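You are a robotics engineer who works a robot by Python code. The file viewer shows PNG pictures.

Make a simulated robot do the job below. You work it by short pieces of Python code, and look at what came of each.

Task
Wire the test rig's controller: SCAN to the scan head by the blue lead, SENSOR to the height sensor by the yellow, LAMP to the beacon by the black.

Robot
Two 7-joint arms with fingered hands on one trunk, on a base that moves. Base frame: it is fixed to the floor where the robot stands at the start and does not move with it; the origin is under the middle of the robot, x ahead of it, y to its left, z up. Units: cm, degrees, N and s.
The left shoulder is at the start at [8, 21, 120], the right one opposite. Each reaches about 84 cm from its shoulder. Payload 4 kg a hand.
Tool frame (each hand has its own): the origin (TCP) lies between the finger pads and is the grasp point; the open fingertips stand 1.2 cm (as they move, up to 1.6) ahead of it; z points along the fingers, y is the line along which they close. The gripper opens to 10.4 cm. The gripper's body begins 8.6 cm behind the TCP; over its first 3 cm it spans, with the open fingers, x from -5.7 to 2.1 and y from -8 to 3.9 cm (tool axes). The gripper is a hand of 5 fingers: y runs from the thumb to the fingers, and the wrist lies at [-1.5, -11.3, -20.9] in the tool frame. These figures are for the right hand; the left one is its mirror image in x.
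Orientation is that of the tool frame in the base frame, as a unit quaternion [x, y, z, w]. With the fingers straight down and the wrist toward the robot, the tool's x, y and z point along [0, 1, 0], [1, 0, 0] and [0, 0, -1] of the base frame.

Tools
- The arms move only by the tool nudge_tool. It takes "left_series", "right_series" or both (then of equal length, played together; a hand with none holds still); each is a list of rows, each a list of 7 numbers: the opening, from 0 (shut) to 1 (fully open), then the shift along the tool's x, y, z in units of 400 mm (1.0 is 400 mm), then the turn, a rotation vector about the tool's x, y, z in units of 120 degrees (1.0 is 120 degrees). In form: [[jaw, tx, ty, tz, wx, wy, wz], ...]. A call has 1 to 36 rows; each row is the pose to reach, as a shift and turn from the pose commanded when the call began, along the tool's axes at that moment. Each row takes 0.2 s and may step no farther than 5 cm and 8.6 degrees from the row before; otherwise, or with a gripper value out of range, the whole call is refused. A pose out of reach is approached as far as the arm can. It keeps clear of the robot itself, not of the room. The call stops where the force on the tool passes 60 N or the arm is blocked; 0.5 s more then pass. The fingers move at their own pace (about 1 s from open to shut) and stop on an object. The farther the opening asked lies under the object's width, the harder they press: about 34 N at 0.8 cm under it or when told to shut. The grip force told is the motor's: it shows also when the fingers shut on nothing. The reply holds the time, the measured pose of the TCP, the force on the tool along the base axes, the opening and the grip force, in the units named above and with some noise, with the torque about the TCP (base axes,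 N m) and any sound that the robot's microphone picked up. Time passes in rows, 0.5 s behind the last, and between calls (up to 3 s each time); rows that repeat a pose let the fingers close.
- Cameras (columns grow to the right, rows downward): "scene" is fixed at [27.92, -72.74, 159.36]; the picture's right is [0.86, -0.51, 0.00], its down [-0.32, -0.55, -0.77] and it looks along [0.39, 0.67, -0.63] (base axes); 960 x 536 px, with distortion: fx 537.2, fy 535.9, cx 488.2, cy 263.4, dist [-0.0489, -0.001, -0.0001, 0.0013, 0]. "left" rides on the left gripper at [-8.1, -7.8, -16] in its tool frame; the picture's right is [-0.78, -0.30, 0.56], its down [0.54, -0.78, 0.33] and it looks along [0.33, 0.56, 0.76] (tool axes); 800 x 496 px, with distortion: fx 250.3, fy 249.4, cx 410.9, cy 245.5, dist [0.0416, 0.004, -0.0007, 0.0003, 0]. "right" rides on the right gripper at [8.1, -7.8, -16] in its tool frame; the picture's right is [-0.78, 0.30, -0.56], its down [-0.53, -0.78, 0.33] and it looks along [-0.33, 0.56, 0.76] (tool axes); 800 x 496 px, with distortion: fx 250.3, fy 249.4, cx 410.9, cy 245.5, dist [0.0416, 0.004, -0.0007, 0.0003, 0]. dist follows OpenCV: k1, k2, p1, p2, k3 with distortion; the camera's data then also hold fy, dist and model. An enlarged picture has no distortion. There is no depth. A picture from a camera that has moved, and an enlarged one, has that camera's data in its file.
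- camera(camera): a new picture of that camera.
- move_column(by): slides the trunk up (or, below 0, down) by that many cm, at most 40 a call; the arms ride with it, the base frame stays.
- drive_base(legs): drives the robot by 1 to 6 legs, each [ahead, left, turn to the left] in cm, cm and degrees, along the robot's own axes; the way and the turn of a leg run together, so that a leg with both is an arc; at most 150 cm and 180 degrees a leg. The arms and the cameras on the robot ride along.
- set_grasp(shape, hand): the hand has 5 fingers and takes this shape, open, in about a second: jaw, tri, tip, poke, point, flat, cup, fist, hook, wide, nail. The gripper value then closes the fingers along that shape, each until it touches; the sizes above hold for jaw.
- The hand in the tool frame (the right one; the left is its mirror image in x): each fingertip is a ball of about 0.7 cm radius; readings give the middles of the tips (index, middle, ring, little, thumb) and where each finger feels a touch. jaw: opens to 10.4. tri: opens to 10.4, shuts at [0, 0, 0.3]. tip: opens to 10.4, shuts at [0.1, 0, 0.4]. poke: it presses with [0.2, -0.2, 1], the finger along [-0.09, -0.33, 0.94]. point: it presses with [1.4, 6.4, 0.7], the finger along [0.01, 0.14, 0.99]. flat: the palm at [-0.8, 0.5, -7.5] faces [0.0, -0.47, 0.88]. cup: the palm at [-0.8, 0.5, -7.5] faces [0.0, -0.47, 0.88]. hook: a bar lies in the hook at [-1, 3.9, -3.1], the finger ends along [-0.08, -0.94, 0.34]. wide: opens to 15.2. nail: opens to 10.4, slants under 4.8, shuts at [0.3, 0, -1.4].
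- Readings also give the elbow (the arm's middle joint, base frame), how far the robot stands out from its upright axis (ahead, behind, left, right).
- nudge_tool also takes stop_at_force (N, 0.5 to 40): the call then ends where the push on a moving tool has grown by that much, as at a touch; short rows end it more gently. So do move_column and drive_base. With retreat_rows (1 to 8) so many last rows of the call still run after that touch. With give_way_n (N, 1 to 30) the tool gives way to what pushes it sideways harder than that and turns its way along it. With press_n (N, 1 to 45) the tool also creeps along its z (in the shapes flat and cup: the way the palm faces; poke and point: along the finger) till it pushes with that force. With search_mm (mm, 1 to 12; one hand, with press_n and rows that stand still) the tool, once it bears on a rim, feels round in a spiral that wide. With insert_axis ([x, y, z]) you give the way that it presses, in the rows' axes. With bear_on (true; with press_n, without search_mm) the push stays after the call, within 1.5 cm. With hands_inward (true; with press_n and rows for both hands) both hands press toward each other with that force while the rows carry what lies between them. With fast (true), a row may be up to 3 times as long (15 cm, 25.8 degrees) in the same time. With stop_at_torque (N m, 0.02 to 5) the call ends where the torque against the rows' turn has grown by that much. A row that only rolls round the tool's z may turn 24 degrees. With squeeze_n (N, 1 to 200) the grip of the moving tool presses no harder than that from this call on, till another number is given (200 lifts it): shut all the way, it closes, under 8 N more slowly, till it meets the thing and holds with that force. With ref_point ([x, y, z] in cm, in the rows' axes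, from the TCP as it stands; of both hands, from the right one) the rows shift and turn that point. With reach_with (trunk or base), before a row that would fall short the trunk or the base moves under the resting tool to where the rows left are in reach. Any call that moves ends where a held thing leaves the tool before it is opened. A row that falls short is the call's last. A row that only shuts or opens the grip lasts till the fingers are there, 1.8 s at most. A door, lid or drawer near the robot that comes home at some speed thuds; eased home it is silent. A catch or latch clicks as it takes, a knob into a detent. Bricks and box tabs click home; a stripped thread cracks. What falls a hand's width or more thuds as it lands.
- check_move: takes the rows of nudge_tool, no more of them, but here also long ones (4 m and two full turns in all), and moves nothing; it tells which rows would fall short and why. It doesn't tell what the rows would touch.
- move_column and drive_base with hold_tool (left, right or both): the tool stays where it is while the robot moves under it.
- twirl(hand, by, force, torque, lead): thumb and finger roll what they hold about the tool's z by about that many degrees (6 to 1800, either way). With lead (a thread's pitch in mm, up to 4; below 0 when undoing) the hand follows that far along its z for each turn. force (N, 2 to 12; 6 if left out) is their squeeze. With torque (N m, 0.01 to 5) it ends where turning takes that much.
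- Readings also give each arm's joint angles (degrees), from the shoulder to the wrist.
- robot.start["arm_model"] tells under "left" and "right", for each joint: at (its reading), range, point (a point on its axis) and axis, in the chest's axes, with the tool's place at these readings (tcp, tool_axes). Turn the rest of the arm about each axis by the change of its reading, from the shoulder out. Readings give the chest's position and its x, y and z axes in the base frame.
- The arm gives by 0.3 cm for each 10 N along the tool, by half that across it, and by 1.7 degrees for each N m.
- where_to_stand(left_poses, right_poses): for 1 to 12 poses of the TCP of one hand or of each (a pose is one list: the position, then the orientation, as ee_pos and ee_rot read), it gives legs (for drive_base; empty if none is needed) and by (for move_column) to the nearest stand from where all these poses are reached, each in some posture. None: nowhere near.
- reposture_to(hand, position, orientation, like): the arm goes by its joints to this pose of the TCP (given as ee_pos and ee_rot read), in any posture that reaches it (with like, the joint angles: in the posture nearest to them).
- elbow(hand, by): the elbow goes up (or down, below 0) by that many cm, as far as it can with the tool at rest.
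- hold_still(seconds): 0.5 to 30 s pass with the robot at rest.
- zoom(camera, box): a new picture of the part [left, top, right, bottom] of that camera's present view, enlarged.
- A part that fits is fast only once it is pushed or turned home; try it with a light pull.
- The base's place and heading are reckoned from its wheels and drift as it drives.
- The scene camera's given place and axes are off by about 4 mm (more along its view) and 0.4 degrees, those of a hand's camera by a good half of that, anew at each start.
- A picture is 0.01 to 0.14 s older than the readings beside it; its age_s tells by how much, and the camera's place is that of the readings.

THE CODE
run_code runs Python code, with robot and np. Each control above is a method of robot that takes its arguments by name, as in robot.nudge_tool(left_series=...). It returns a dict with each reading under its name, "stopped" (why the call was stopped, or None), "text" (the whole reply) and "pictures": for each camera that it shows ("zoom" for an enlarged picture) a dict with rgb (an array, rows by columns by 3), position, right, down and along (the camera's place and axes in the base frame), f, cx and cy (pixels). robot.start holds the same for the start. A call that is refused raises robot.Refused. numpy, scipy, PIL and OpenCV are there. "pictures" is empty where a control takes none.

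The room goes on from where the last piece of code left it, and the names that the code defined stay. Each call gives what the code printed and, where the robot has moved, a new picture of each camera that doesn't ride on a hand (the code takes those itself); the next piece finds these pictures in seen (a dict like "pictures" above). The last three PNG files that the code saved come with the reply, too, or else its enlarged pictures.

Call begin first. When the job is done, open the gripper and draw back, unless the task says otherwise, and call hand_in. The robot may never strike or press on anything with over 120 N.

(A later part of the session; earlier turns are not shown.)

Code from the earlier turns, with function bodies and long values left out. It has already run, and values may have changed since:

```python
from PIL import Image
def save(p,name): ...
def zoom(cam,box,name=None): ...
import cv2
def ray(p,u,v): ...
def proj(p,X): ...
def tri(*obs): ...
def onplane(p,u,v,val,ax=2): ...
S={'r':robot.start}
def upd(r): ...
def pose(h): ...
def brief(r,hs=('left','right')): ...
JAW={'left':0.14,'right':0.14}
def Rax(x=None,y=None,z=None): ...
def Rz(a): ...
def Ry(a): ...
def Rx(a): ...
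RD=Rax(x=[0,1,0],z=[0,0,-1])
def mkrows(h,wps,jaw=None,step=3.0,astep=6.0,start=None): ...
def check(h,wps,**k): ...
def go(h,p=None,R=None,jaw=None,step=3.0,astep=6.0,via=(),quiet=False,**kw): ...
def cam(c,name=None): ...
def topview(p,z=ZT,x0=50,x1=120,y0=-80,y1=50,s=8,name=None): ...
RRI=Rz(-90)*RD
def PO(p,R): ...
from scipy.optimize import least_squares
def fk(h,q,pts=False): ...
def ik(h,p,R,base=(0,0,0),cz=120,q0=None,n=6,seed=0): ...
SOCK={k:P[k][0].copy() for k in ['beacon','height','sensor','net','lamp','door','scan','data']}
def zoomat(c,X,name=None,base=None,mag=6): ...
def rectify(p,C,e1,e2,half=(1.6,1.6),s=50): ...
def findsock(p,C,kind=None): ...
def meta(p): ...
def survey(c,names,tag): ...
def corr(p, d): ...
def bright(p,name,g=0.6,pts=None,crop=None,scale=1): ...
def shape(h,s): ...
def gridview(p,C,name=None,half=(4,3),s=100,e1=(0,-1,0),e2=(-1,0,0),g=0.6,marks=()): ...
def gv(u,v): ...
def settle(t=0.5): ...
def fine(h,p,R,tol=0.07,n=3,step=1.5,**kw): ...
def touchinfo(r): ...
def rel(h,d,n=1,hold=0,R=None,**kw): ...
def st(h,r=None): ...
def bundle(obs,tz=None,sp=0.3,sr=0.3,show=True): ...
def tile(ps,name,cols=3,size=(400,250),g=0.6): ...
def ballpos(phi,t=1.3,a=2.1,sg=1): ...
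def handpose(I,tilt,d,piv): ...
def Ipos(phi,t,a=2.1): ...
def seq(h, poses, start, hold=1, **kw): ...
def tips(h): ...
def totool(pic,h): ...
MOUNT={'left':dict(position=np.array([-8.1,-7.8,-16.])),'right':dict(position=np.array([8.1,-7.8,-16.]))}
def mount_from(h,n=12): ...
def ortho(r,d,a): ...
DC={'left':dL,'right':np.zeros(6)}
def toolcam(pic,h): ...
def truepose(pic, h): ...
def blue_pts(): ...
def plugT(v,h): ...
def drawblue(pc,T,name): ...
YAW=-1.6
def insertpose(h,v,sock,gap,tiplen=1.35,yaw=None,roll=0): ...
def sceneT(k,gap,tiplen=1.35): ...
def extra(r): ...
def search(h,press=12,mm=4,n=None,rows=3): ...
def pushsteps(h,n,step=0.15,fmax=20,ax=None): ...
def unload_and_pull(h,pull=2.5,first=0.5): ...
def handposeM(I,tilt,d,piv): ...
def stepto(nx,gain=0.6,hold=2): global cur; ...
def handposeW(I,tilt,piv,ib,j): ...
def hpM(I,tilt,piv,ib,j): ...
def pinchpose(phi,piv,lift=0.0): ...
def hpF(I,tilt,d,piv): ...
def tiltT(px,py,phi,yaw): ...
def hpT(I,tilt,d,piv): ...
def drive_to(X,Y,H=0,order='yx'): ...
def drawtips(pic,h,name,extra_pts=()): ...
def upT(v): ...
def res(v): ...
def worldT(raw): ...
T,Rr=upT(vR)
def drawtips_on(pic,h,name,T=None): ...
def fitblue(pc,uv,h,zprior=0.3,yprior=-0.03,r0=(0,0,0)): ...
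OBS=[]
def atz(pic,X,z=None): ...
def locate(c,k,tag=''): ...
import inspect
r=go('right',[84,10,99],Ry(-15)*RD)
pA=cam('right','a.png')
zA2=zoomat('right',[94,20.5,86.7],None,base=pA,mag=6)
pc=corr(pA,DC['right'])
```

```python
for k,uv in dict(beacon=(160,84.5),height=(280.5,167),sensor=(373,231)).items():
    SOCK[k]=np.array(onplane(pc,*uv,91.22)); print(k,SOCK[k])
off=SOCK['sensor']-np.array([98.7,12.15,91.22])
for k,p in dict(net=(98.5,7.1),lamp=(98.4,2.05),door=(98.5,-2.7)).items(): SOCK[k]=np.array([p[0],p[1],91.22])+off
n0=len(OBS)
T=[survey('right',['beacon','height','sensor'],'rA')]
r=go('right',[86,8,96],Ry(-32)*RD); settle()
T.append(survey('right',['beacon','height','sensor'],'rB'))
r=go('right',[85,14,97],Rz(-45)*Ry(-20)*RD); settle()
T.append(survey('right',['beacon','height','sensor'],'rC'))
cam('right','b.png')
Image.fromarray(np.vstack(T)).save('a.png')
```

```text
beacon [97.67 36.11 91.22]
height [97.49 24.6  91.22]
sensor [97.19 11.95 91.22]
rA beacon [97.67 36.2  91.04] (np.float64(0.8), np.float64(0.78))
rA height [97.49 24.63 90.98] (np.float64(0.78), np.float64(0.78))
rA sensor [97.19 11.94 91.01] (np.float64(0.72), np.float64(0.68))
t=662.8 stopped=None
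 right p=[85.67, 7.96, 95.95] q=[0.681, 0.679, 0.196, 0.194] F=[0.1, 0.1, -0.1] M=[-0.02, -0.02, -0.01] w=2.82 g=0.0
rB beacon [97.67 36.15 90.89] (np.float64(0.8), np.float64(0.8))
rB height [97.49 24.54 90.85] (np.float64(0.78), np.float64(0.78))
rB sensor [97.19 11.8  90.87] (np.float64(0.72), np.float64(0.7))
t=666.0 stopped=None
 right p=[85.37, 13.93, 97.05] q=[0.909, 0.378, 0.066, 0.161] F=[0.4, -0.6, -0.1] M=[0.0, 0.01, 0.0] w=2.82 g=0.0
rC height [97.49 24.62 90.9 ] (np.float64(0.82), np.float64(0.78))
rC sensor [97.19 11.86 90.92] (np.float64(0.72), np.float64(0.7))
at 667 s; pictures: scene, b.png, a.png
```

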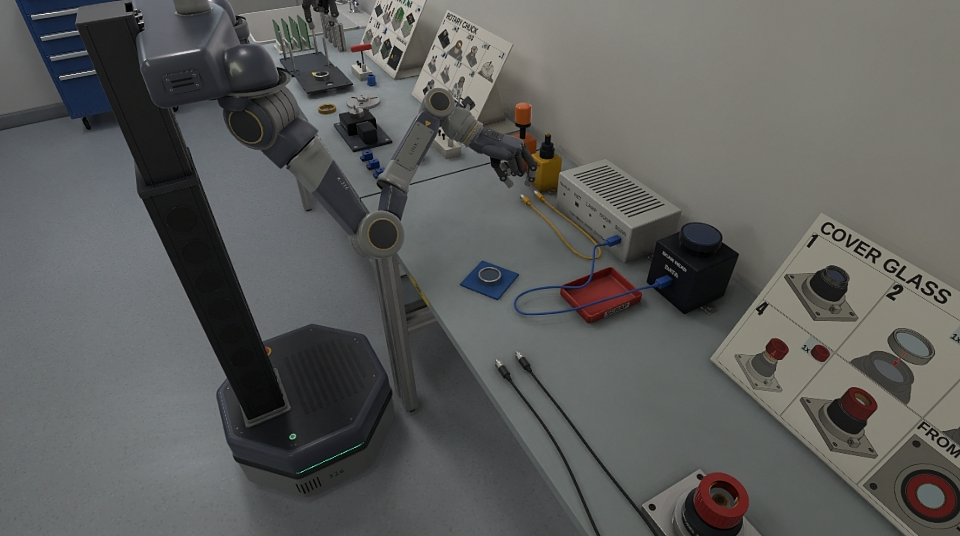

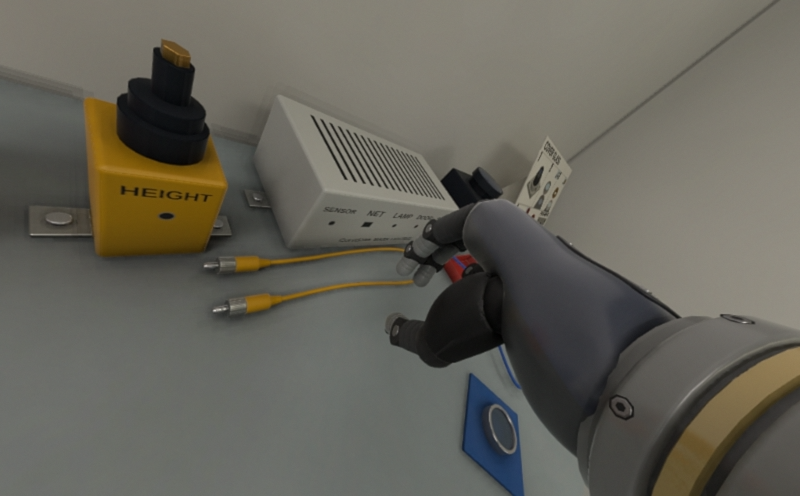

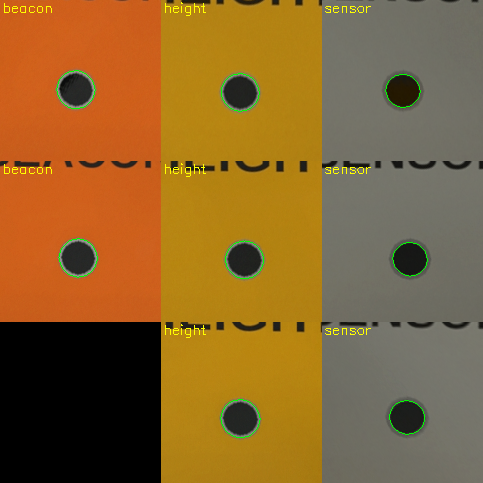

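```python
T=[]
r=go('right',[87,18,97],Ry(-20)*RRI); settle(); print(r['right_joint angles'],r['right_elbow'])
T.append(survey('right',['beacon','height','sensor','net','lamp'],'rD'))
cam('right','b.png')
r=go('right',[89,12,95],Ry(-7)*RRI); settle(); print(r['right_joint angles'],r['right_elbow'])
T.append(survey('right',['beacon','height','sensor','net','lamp'],'rE'))
cam('right','c.png')
r=go('right',[89,24.5,95],Ry(-7)*RRI); settle(); print(r['right_joint angles'],r['right_elbow'])
T.append(survey('right',['beacon','height','sensor','net','lamp'],'rF'))
Image.fromarray(np.vstack(T)).save('a.png')
obsR=[o for o in OBS[n0:] if o['name'] in ('beacon','height','sensor','lamp')]
d,X=bundle(obsR)
```

```text
t=668.9 stopped=None
 right p=[86.93, 17.93, 97.06] q=[0.985, -0.001, 0.175, -0.003] F=[1.6, -0.4, 0.6] M=[0.01, -0.03, -0.02] w=2.82 g=0.0
[17.7, 47.3, -33.1, 86.8, -17.5, -115.5, 96.4] [56.96, 18.72, 97.61]
rD height [97.49 24.82 90.62] (np.float64(0.82), np.float64(0.82))
rD sensor [97.19 11.94 90.54] (np.float64(0.76), np.float64(0.72))
rD net [96.99  6.95 90.74] (np.float64(1.48), np.float64(1.06))
rD lamp [96.89  1.75 90.65] (np.float64(0.78), np.float64(0.72))
t=670.6 stopped=None
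 right p=[88.72, 12.09, 95.02] q=[0.998, -0.001, 0.06, 0.002] F=[0.5, 0.2, -0.4] M=[-0.03, 0.03, -0.02] w=2.82 g=0.1
[19.9, 55.2, -30.5, 68.7, -13.6, -112.8, 86.5] [59.43, 17.05, 100.53]
rE height [97.49 24.9  90.86] (np.float64(0.78), np.float64(0.9))
rE sensor [97.19 12.08 90.73] (np.float64(0.8), np.float64(0.76))
rE net [96.99  7.39 91.46] (np.float64(1.54), np.float64(1.26))
rE lamp [96.89  2.22 91.23] (np.float64(0.88), np.float64(0.76))
t=673.1 stopped=None
 right p=[88.9, 24.69, 95.15] q=[0.998, -0.001, 0.061, 0.002] F=[0.0, 0.3, -0.2] M=[-0.01, 0.01, 0.0] w=2.82 g=0.1
[-7.9, 53.5, -6.9, 65.1, -36.0, -115.6, 87.6] [60.14, 29.04, 99.89]
rF beacon [97.67 36.34 91.52] (np.float64(0.8), np.float64(0.86))
rF height [97.49 24.69 90.9 ] (np.float64(0.88), np.float64(0.88))
rF sensor [97.19 12.02 91.05] (np.float64(0.92), np.float64(0.76))
rF net [96.99  7.84 91.91] (np.float64(1.3), np.float64(1.2))
cam [-0.23 -0.09  0.35] [-0.03 -0.04  0.19] sd [0.16 0.12 0.14] [0.2  0.24 0.24]
beacon [97.92 36.21 90.85] [0.09 0.1  0.19]
height [97.63 24.61 90.85] [0.07 0.07 0.16]
lamp [97.08  1.63 90.44] [0.1  0.39 0.39]
sensor [97.3  12.02 90.84] [0.07 0.05 0.16]
[('rA', 'beacon', 0.8), ('rA', 'height', 1.4), ('rA', 'sensor', 1.3), ('rB', 'beacon', 0.5), ('rB', 'height', 0.6), ('rB', 'sensor', 1.0), ('rC', 'height', 1.4), ('rC', 'sensor', 1.4), ('rD', 'height', 0.9), ('rD', 'sensor', 1.2), ('rD', 'lamp', 0.0), ('rE', 'height', 0.6), ('rE', 'sensor', 0.7), ('rE', 'lamp', 0.0), ('rF', 'beacon', 0.2), ('rF', 'height', 0.2), ('rF', 'sensor', 0.9)]
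at 674 s; pictures: scene, b.png, c.png, a.png
```

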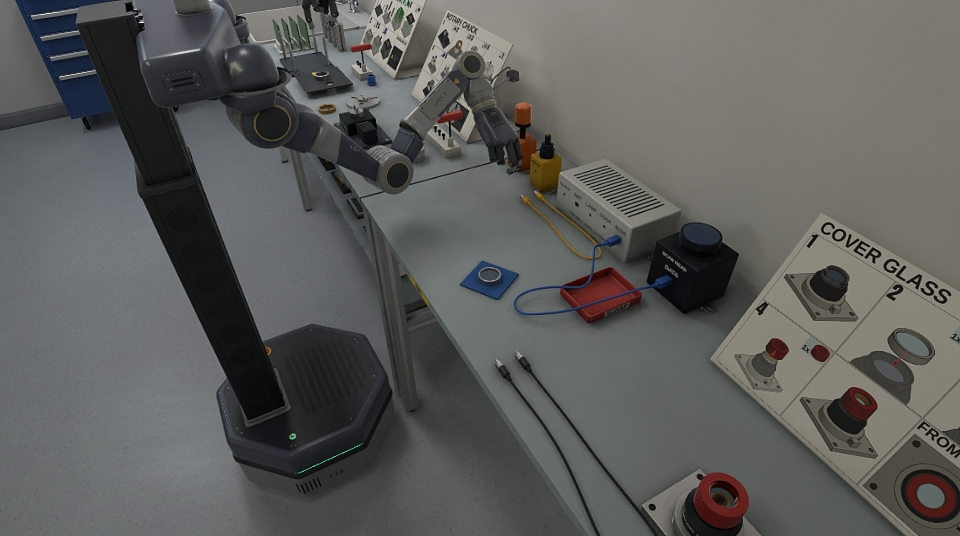

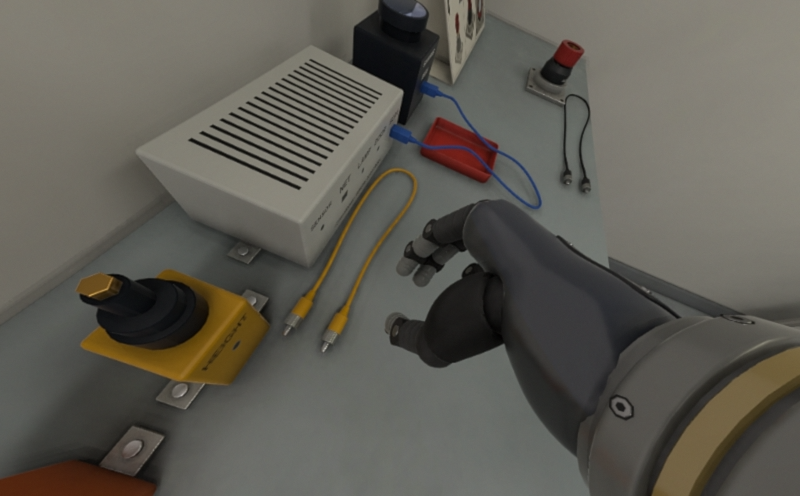

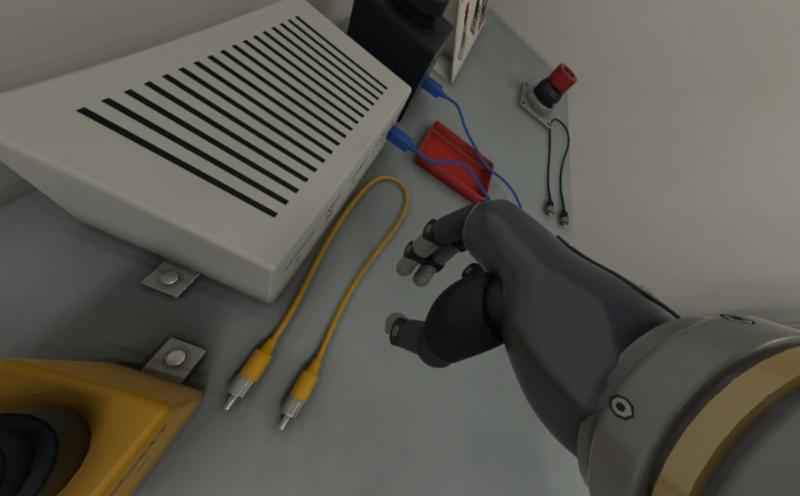

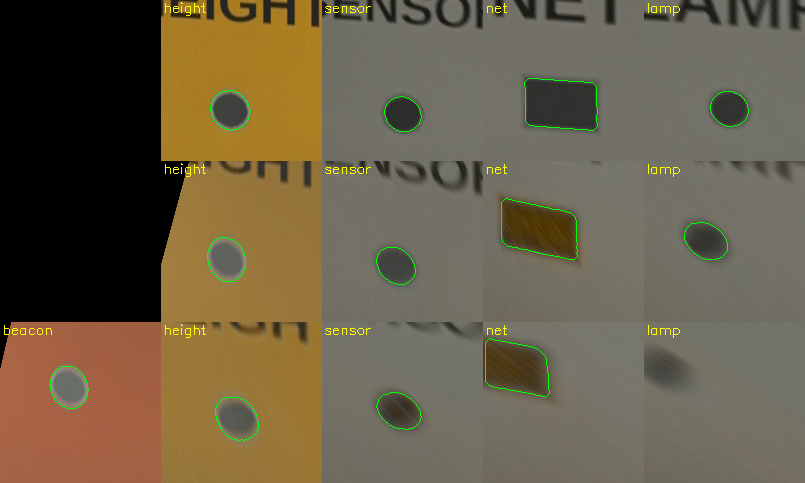

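```python
obsR=[o for o in OBS[n0:] if o['name'] in ('beacon','height','sensor')]
d,X=bundle(obsR,tz=0.0)
pic=cam('right'); DCold=DC['right']; DC['right']=d
z=zoom('right',[350,215,483,345]); print(z['rgb'].shape)
dR=d
r=upd(robot.elbow(hand='right',by=14)); print(r['right_joint angles'],r['right_elbow'],r['stopped'],extra(r))
print(MOUNT['right'])
```

```text
cam [ 0.   -0.22  0.11] [-0.14 -0.12  0.19] sd [0.12 0.12 0.09] [0.22 0.26 0.25]
beacon [97.87 36.25 91.07] [0.09 0.12 0.17]
height [97.57 24.63 91.09] [0.07 0.08 0.12]
sensor [97.24 11.99 91.06] [0.07 0.05 0.13]
[('rA', 'beacon', 0.8), ('rA', 'height', 0.9), ('rA', 'sensor', 1.2), ('rB', 'beacon', 0.6), ('rB', 'height', 1.3), ('rB', 'sensor', 1.6), ('rC', 'height', 0.8), ('rC', 'sensor', 1.0), ('rD', 'height', 1.7), ('rD', 'sensor', 2.0), ('rE', 'height', 0.9), ('rE', 'sensor', 0.8), ('rF', 'beacon', 0.3), ('rF', 'height', 0.9), ('rF', 'sensor', 1.3)]
(499, 800, 3)
[-44.0, 80.9, 82.6, 65.2, -112.0, -74.8, 75.8] [57.22, 47.98, 113.92] None []
{'position': array([  8.1,  -7.8, -16. ])}
at 676 s; pictures: scene, 1196_zoom.png
```

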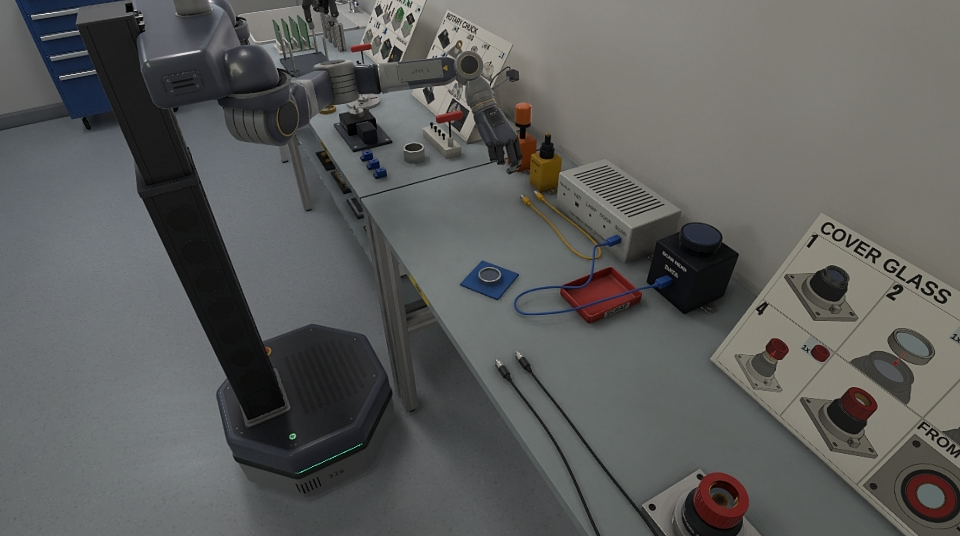

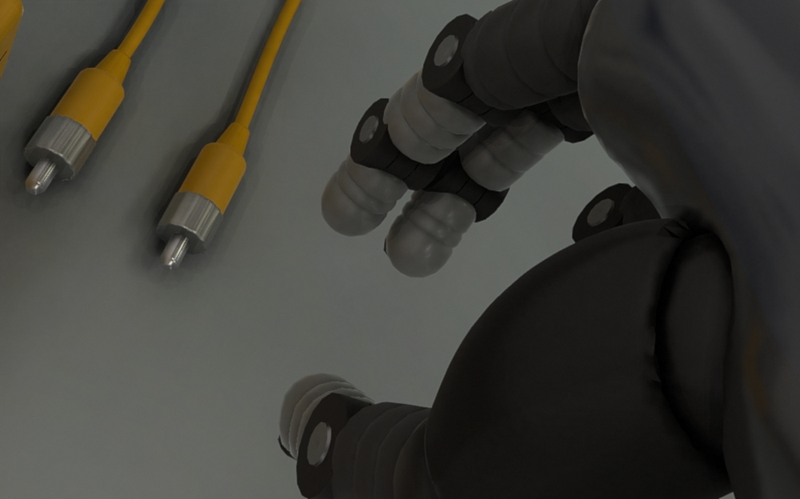

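```python
settle()
z=zoom('right',[350,235,483,345])
print(S['r']['right_fingertips'])
drawtips(z,'right','a.png')
for k in X: SOCK[k]=X[k].copy()
pz=zoomat('right',[93.5,20,86.7],None,mag=6)
gridview(corr(pz,DC['right']),[93.5,20,86.73],'b.png',half=(4.5,4),s=100);
print(pz['position'])
```

```text
[[0.88, 2.07, 0.45], [-0.85, 2.1, 0.42], [-2.41, -0.75, -5.61], [-3.5, -0.9, -6.13], [-0.08, -2.16, 0.24]]
[ 95.14  32.47 111.78]
at 677 s; pictures: scene, a.png, b.png
```

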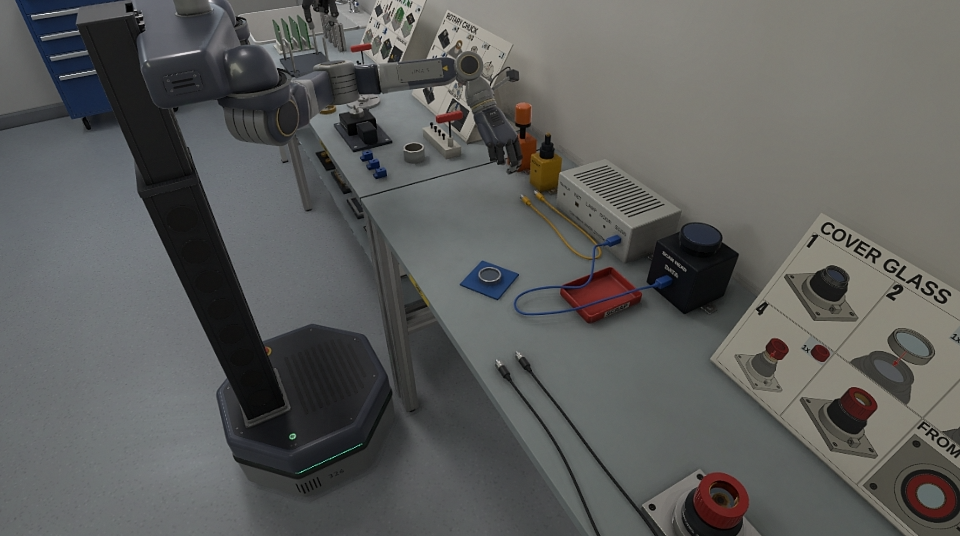

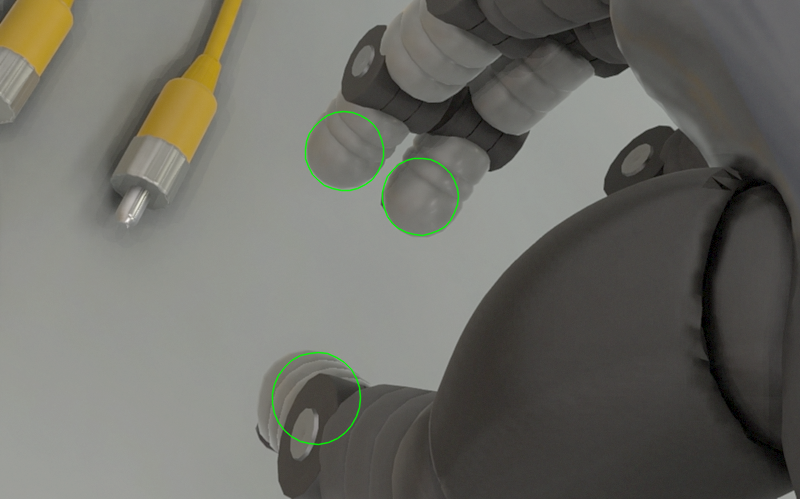

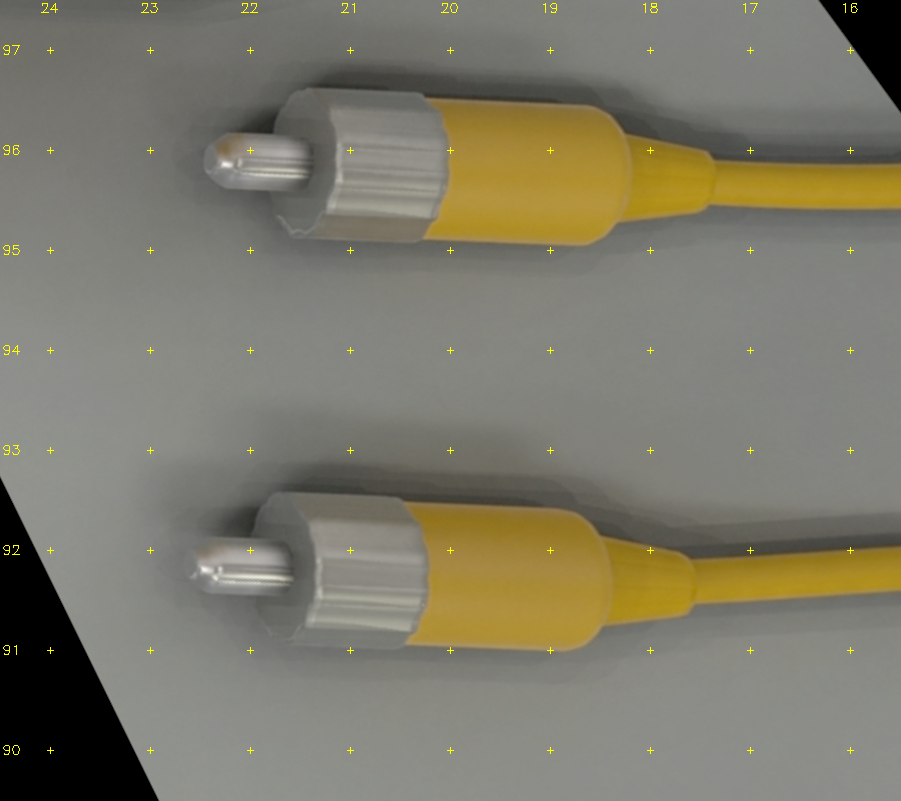

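```python
def pickpose(front,yaw,lean=10,roll=3,back=1.8,zt=87.35):
    # front: xy of shell front centre; yaw: nose direction in degrees from +x
    R=Rz(yaw-90)*Ry(-roll)*Rx(lean)*RD
    n=Rz(yaw).apply([1,0,0]); c=np.r_[front[:2],0]-n*back
    off=R.apply([0,-0.03,0.35])
    return np.array([c[0]-off[0],c[1]-off[1],zt]),R
pP,RP=pickpose([91.8,21.65],88.5); print(pP)
r=go('right',[88,20,96],RP,jaw=0.25); print(r['right_joint angles'],r['right_elbow'])
r=go('right',pP+[0,0,2.5],RP,step=2); fine('right',pP+[0,0,2.5],RP)
print(S['r']['right_joint angles'],S['r']['right_elbow'])
cam('right','a.png')
pz=zoomat('right',[92.5,20,86.7],'b.png',mag=5)
gridview(corr(pz,DC['right']),[93.5,20,86.73],'c.png',half=(4.5,4),s=100);
```

```text
[91.76320604 19.78954876 87.35      ]
t=680.7 stopped=None
 right p=[88.16, 19.82, 95.88] q=[0.712, 0.696, 0.082, -0.042] F=[0.6, -0.3, 0.1] M=[-0.04, -0.03, 0.05] w=2.66 g=0.0
[-28.3, 90.5, 96.8, 89.9, -49.5, -73.2, -65.6] [62.79, 41.97, 119.41]
t=682.4 stopped=None
 right p=[91.83, 19.97, 89.74] q=[0.712, 0.697, 0.079, -0.043] F=[0.8, -0.4, 0.2] M=[-0.05, 0.02, -0.02] w=2.66 g=0.1
t=685.5 stopped=None
 right p=[91.93, 19.71, 89.9] q=[0.711, 0.697, 0.084, -0.04] F=[-0.8, -0.3, -0.2] M=[-0.02, -0.01, -0.03] w=2.66 g=0.0
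[-24.0, 83.2, 101.8, 78.1, -43.4, -64.5, -65.2] [63.89, 40.0, 116.02]
at 686 s; pictures: scene, a.png, b.png, c.png
```

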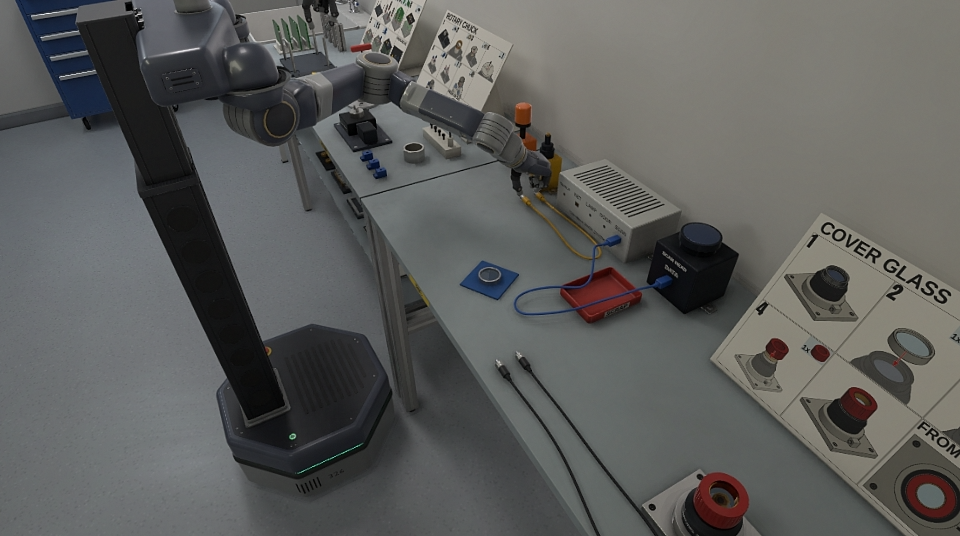

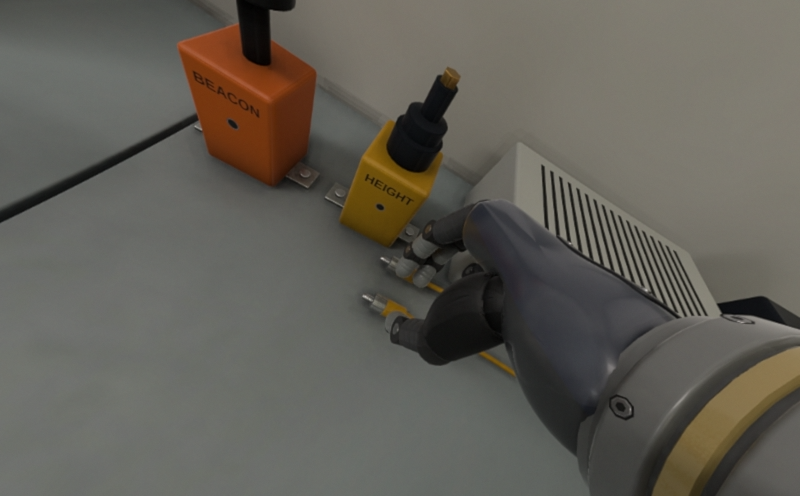

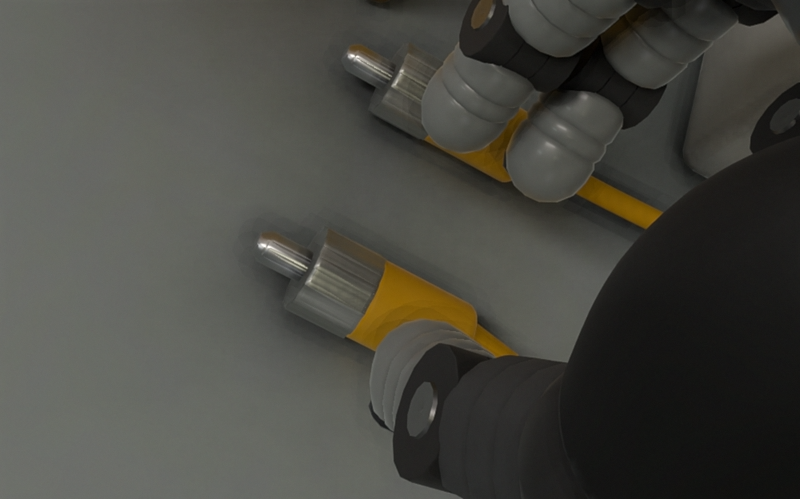

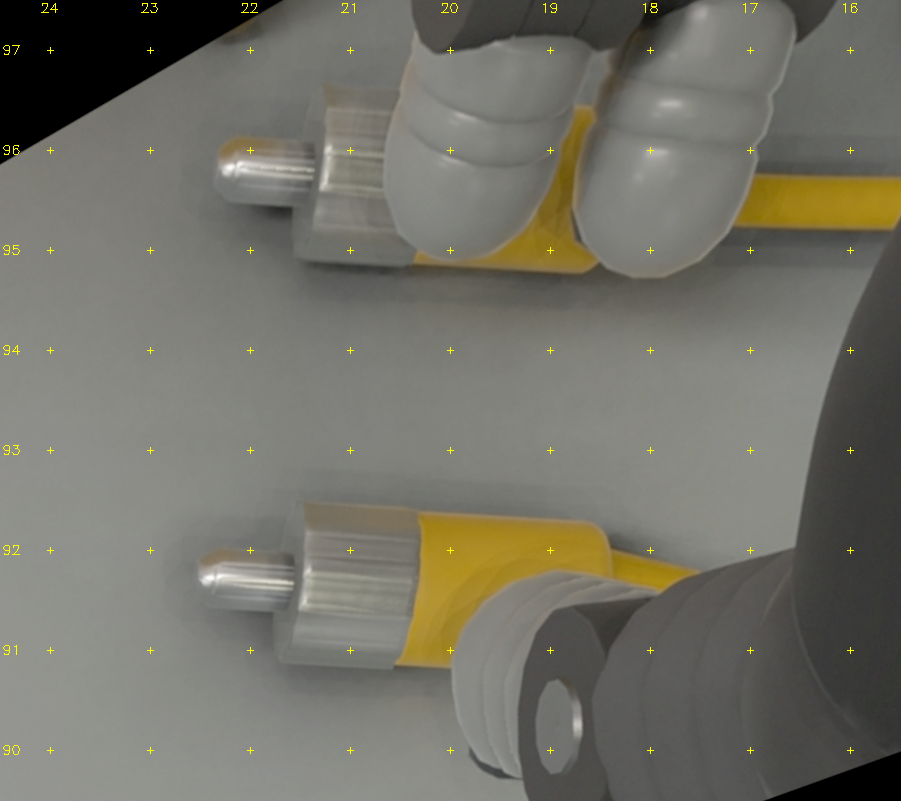

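```python
pP,RP=pickpose([91.7,21.6],88.5); print(pP)
r=go('right',pP+[0,0,0.45],RP,step=0.7,stop_at_force=5); r=settle(); st('right',r)
for i in range(4):
    p,_=pose('right'); e=pP-p
    r=rel('right',[e[0]*0.7,e[1]*0.7,-0.13],hold=3); st('right',r)
    if r['right_mean force'][2]>1.0 or r['right_ee_pos'][2]<87.33: break
zoomat('right',[92,20,86.7],'b.png',mag=6)
```

```text
[91.66320604 19.73954876 87.35      ]
t=686.9 stopped=None
 right p=[91.43, 19.58, 87.81] q=[0.712, 0.697, 0.077, -0.043] F=[-0.2, -1.4, 0.5] M=[0.03, 0.05, -0.02] w=2.66 g=0.1
p [91.45, 19.59, 87.77] F [-0.06, -0.43, 0.1] w 2.66 g 0.2 []
p [91.58, 19.75, 87.67] F [0.1, 0.42, 0.26] w 2.66 g 0.1 []
p [91.59, 19.92, 87.5] F [-0.05, -0.1, -0.21] w 2.66 g 0.0 []
p [91.8, 19.71, 87.49] F [-0.49, 0.35, 2.04] w 2.66 g 0.1 ['right_touch: [-, [-0.96, 3.69, 0.13], -, -, -]']
at 690 s; pictures: scene, b.png
```

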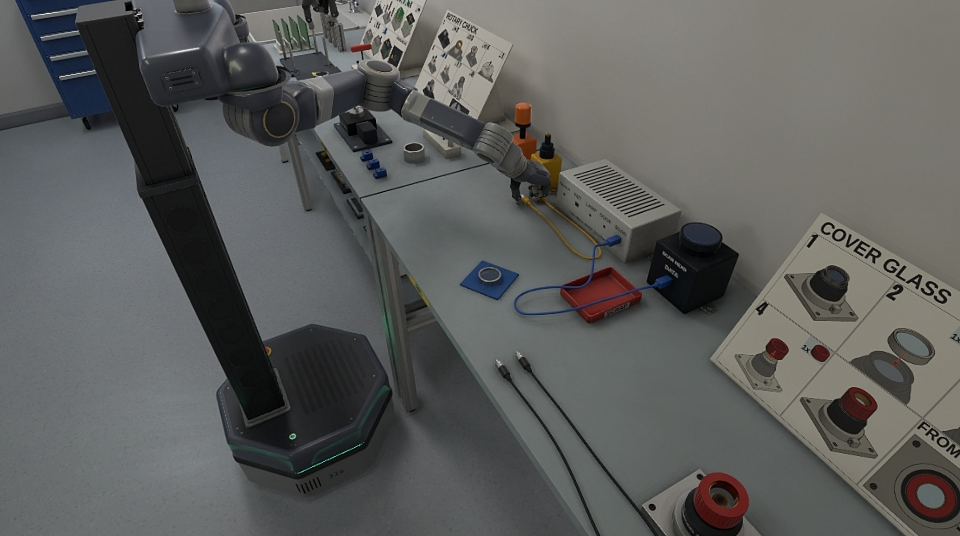

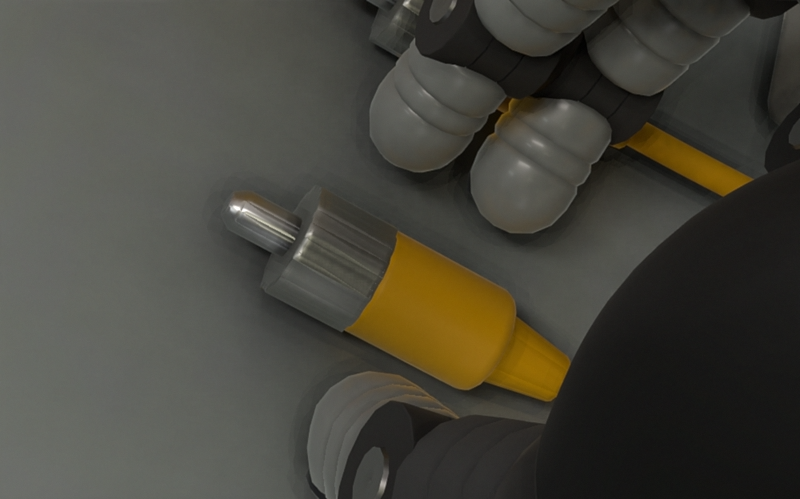

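```python
JAW['right']=0.185; r=rel('right',[-0.15,0,0],hold=3,squeeze_n=20); st('right',r)
for i in range(4):
    if r['right_mean force'][2]>1.0 or r['right_ee_pos'][2]<87.3: break
    p,_=pose('right'); e=pP-p
    r=rel('right',[e[0]*0.5,e[1]*0.5,-0.1],hold=3); st('right',r)
zoomat('right',[92,20,86.7],'b.png',mag=6)
```

```text
p [91.59, 19.71, 87.34] F [-0.19, -0.22, 0.64] w 1.99 g 0.1 []
p [91.57, 19.75, 87.37] F [-0.32, 0.19, 0.24] w 1.97 g 0.1 ['right_touch: [-, -, -, -, [-0.53, -1.92, 1.15]]']
p [91.58, 19.73, 87.36] F [-0.13, -0.62, 3.29] w 1.94 g 0.1 ['right_touch: [-, -, -, -, [-0.53, -1.94, 1.1]]']
at 694 s; pictures: scene, b.png
```

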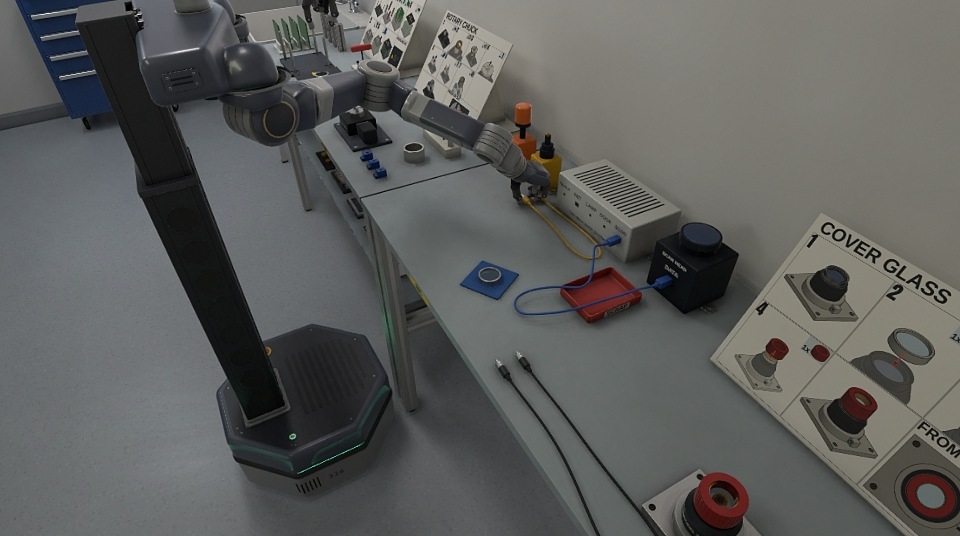

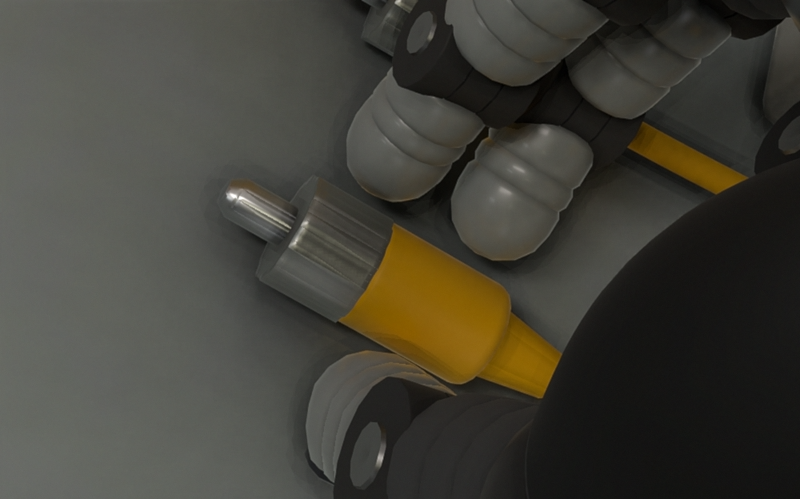

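```python
r=rel('right',[0,0,0.05],hold=2); st('right',r)
JAW['right']=0.0; r=rel('right',[0,0,0],hold=4,squeeze_n=20); st('right',r); print(r['right_fingertips'])
zoom('right',[345,250,478,333],'a.png')
r=rel('right',[0,0,0.8],n=3,hold=2); st('right',r); print(r['right_fingertips'])
zP=zoom('right',[345,250,478,333],'b.png')
```

```text
p [91.55, 19.73, 87.35] F [0.04, -0.25, 1.24] w 2.06 g 0.0 ['right_touch: [-, -, -, -, [-0.59, -1.99, 1.08]]']
p [91.56, 19.73, 87.41] F [0.1, 0.0, 2.68] w 0.69 g 20.1 ['right_touch: [[0.79, 0.67, 0.49], [-0.81, 0.59, 0.35], -, -, [0.07, -0.82, 0.38]]']
[[0.82, 1.0, 0.41], [-0.85, 1.01, 0.31], [-2.49, -0.69, -6.21], [-3.62, -0.72, -6.81], [-0.04, -1.38, 0.32]]
p [91.58, 19.67, 88.02] F [-0.03, -0.39, -0.06] w 0.69 g 19.9 ['right_touch: [[0.73, 0.57, 0.51], [-0.86, 0.58, 0.4], -, -, [0.03, -0.79, 0.4]]']
[[0.82, 1.0, 0.41], [-0.85, 1.01, 0.31], [-2.44, -0.47, -6.44], [-3.72, -0.55, -7.16], [-0.04, -1.38, 0.32]]
at 697 s; pictures: scene, a.png, b.png
```

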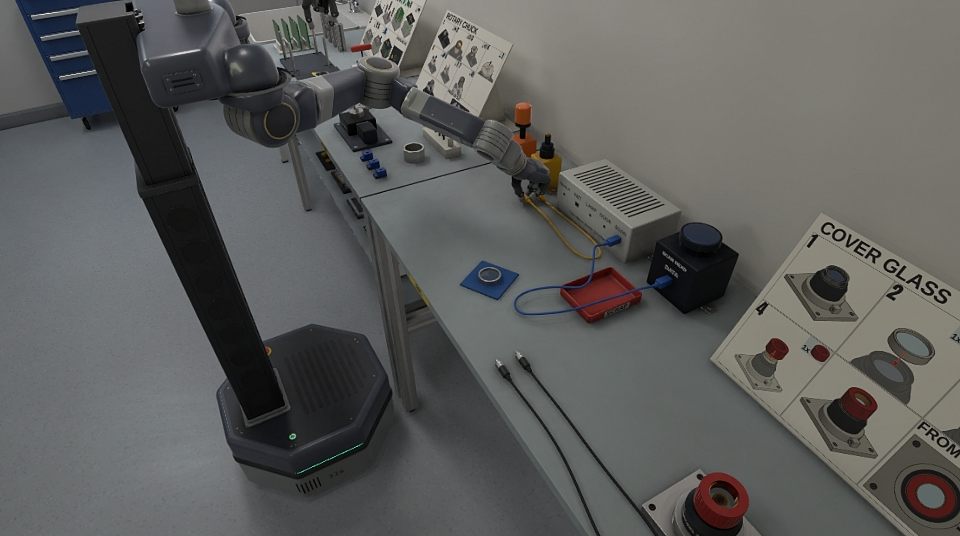

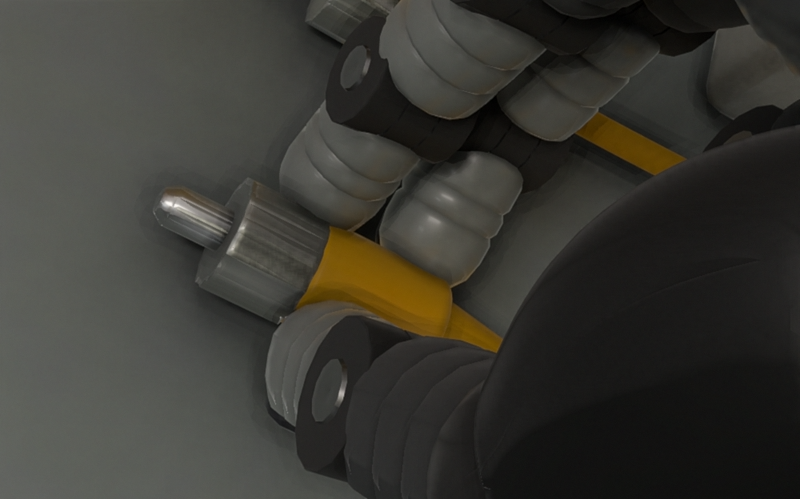

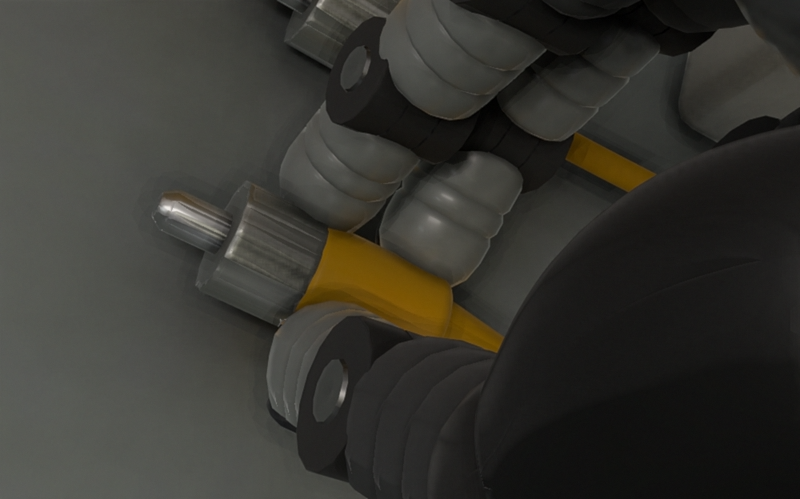

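```python
from scipy.optimize import minimize
def rp_axes(v):
    n=Rz(v[3]).apply(Ry(-v[4]).apply([1,0,0]))  # yaw about z, pitch toward +z
    return np.array(v[:3]),n
def rp_edges(F,n,cpos,N=14):
    # returns list of (3D pts, 3D pts shifted along the edge normal)
    d=cpos-F; e1=d-n*(d@n); D=np.linalg.norm(e1); e1/=D; e2=np.cross(n,e1); out=[]
    def sil(a0,a1,r,sg,N=N):
        c=r/D; u=e1*c+sg*e2*np.sqrt(1-c*c); return np.array([F+n*a+u*r for a in np.linspace(a0,a1,N)])
    def circ(a,r,t0,t1,N=N): return np.array([F+n*a+r*(e1*np.cos(t)+e2*np.sin(t)) for t in np.radians(np.linspace(t0,t1,N))])
    E={}
    for sg in (1,-1):
        E['pin%d'%sg]=sil(0.1,0.65,0.275,sg,8); E['shell%d'%sg]=sil(-1.1,-0.05,0.75,sg); E['body%d'%sg]=sil(-2.8,-1.25,0.70,sg)
    E['front']=circ(0,0.75,-130,130,30); E['mid']=circ(-1.17,0.75,-80,80,20); E['rear']=circ(-3.0,0.68,-70,70)
    # rounded pin end
    dv=(F+n*0.625)-cpos; dv/=np.linalg.norm(dv); f1=n-dv*(n@dv); f1/=np.linalg.norm(f1); f2=np.cross(dv,f1)
    E['tip']=np.array([F+n*0.625+0.275*(f1*np.cos(t)+f2*np.sin(t)) for t in np.radians(np.linspace(-70,70,9))])
    return E
def projN(p,X):
    D=np.asarray(X)-p['position']; c=np.stack([D@p['right'],D@p['down'],D@p['along']],-1)
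    return np.stack([c[:,0]/c[:,2]*p['f']+p['cx'],c[:,1]/c[:,2]*p.get('fy',p['f'])+p['cy']],-1)
def rp_draw(pc,F,n,name,g=0.55,crop=None,k=1):
    im=(255*(np.asarray(pc['rgb'])/255.)**g).astype(np.uint8).copy()
    im=cv2.resize(im,None,fx=k,fy=k,interpolation=cv2.INTER_CUBIC)
    for key,P in rp_edges(F,n,np.array(pc['position'])).items():
        for u,v in projN(pc,P): cv2.circle(im,(int(round((u+.5)*k-.5)),int(round((v+.5)*k-.5))),1,(0,255,0),-1)
    if crop: im=im[crop[1]*k:crop[3]*k,crop[0]*k:crop[2]*k]
    if name: Image.fromarray(im).save(name)
    return im
def rp_fit(pic,h,v0,yp=-0.1,zp=0.55,use=('pin1','pin-1','shell1','shell-1','front','mid','tip','body1','body-1'),name=None,rng=(12,8,5,3),pri=(0.1,0.15,3,8),pitch0=None):
    pc=toolcam(pic,h); cpos=np.array(pc['position'])
    im=(255*(np.asarray(pic['rgb'])/255.)**0.5).astype(np.float32); im=cv2.GaussianBlur(im,(0,0),1.2)
    v=np.array(v0,float); pitch0=v0[4] if pitch0 is None else pitch0
    for R_ in rng:
        E=rp_edges(*rp_axes(v),cpos); tg=[]
        for k in use:
            uv=projN(pc,E[k]); t=np.gradient(uv,axis=0); t/=np.linalg.norm(t,axis=1)[:,None]; nn=np.c_[-t[:,1],t[:,0]]
            s=np.arange(-R_-1,R_+1.01,0.5); P=uv[:,None,:]+s[None,:,None]*nn[:,None,:]
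            pr=cv2.remap(im,P[...,0].astype(np.float32),P[...,1].astype(np.float32),cv2.INTER_LINEAR)
            g=np.linalg.norm(pr[:,4:]-pr[:,:-4],axis=2); ss=s[2:-2]; j=np.argmax(g*np.exp(-0.5*(ss/(R_*0.9))**2),axis=1); w=np.clip(g[np.arange(len(j)),j]/10,0,1)
            tg.append((k,uv+ss[j][:,None]*nn,nn,w))
        def res(v):
            F,n=rp_axes(v); E=rp_edges(F,n,cpos); out=[]
            for k,q,nn,w in tg:
                e=((projN(pc,E[k])-q)*nn).sum(1)/2.0; out.append(w*np.sign(e)*np.sqrt(np.log1p(e*e))*0.6)
            c=F-n*F[0]/n[0]
            return np.r_[np.concatenate(out),(c[1]-yp)/pri[0],(c[2]-zp)/pri[1],v[3]/pri[2],(v[4]-pitch0)/pri[3]]
        v=least_squares(res,v).x
    F,n=rp_axes(v); print('v',v.round(2),'tip',(F+0.9*n).round(2),'axis at x=0',(F-n*F[0]/n[0]).round(2))
    if name: rp_draw(pc,F,n,name,crop=(100,100,560,420),k=2)
    return v
v1=rp_fit(zP,'right',[1.75,-0.1,0.85,0,10],name='a.png',rng=(25,18,12,8,5,3))
```

```text
v [ 1.74 -0.18  1.08 -0.66 10.68] tip [ 2.62 -0.19  1.25] axis at x=0 [ 0.   -0.16  0.76]
at 697 s; pictures: a.png
```

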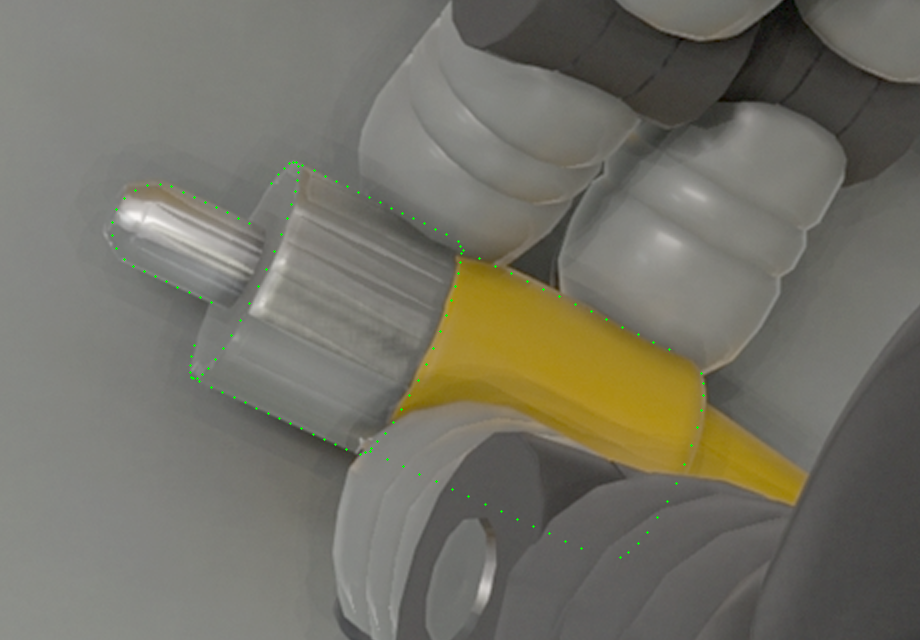

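```python
def rp_pose(v,sock,gap,yaw=None,roll=0):
    # hand pose (right) putting the pin tip 'gap' before the socket face
    yaw=YAW if yaw is None else yaw
    F,n=rp_axes(v); Rp=Rz(v[3])*Ry(-v[4]); R=Rz(yaw)*Rx(roll)*RRI*Rp.inv()
    nw=Rz(yaw).apply([1,0,0]); return np.array(sock)-nw*gap-R.apply(F+0.9*n),R
pI,RI=rp_pose(v1,SOCK['height'],3.0); print(pI,RI.as_quat(),RI.apply(rp_axes(v1)[1]))
p0,R0=pose('right')
r=go('right',[90,21,93],R0,step=1.2); st('right',r)
r=go('right',[89,24.5,93],RI,step=1.2,astep=4.5); st('right',r); print(r['right_joint angles'],r['right_elbow'])
fine('right',pI,RI)
cam('right','a.png')
zP=zoom('right',[325,240,458,323])
v1b=rp_fit(zP,'right',v1,name=None); rp_draw(toolcam(zP,'right'),*rp_axes(v1b),'b.png');
zoomat('scene',[93,20,89],'c.png',mag=4);
```

```text
[91.7564509  24.6294399  91.83682535] [ 9.95466016e-01 -1.96615749e-02  9.30604895e-02  7.60945556e-04] [ 9.99610115e-01 -2.79216387e-02 -5.17835967e-18]
t=698.6 stopped=None
 right p=[90.2, 20.87, 93.18] q=[0.711, 0.697, 0.077, -0.043] F=[0.4, -0.4, 0.2] M=[0.01, 0.0, 0.01] w=0.68 g=20.3
p [90.2, 20.87, 93.18] F [0.4, -0.4, 0.2] w 0.68 g 20.3 ['right_touch: [[0.61, 0.63, 0.47], [-0.93, 0.51, 0.31], -, -, [0.0, -0.77, 0.36]]']
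t=703.1 stopped=None
 right p=[88.74, 24.61, 92.77] q=[0.995, -0.019, 0.093, 0.002] F=[0.1, -0.3, 0.2] M=[0.01, -0.01, 0.01] w=0.63 g=20.1
p [88.74, 24.61, 92.77] F [0.1, -0.3, 0.2] w 0.63 g 20.1 ['right_touch: [[0.85, 0.48, 0.48], [-1.0, 0.56, 0.47], -, -, [-0.08, -0.8, 0.38]]']
[-46.3, 78.8, 87.6, 67.6, -112.7, -68.5, 81.9] [56.33, 48.73, 113.97]
t=704.7 stopped=None
 right p=[91.8, 24.67, 91.87] q=[0.995, -0.018, 0.094, 0.001] F=[-1.3, -0.3, -1.0] M=[0.01, 0.04, 0.0] w=0.63 g=19.8
v [ 1.66 -0.34  1.08 -3.89  9.88] tip [ 2.54 -0.4   1.24] axis at x=0 [ 0.   -0.23  0.79]
at 705 s; pictures: scene, a.png, b.png, c.png
```

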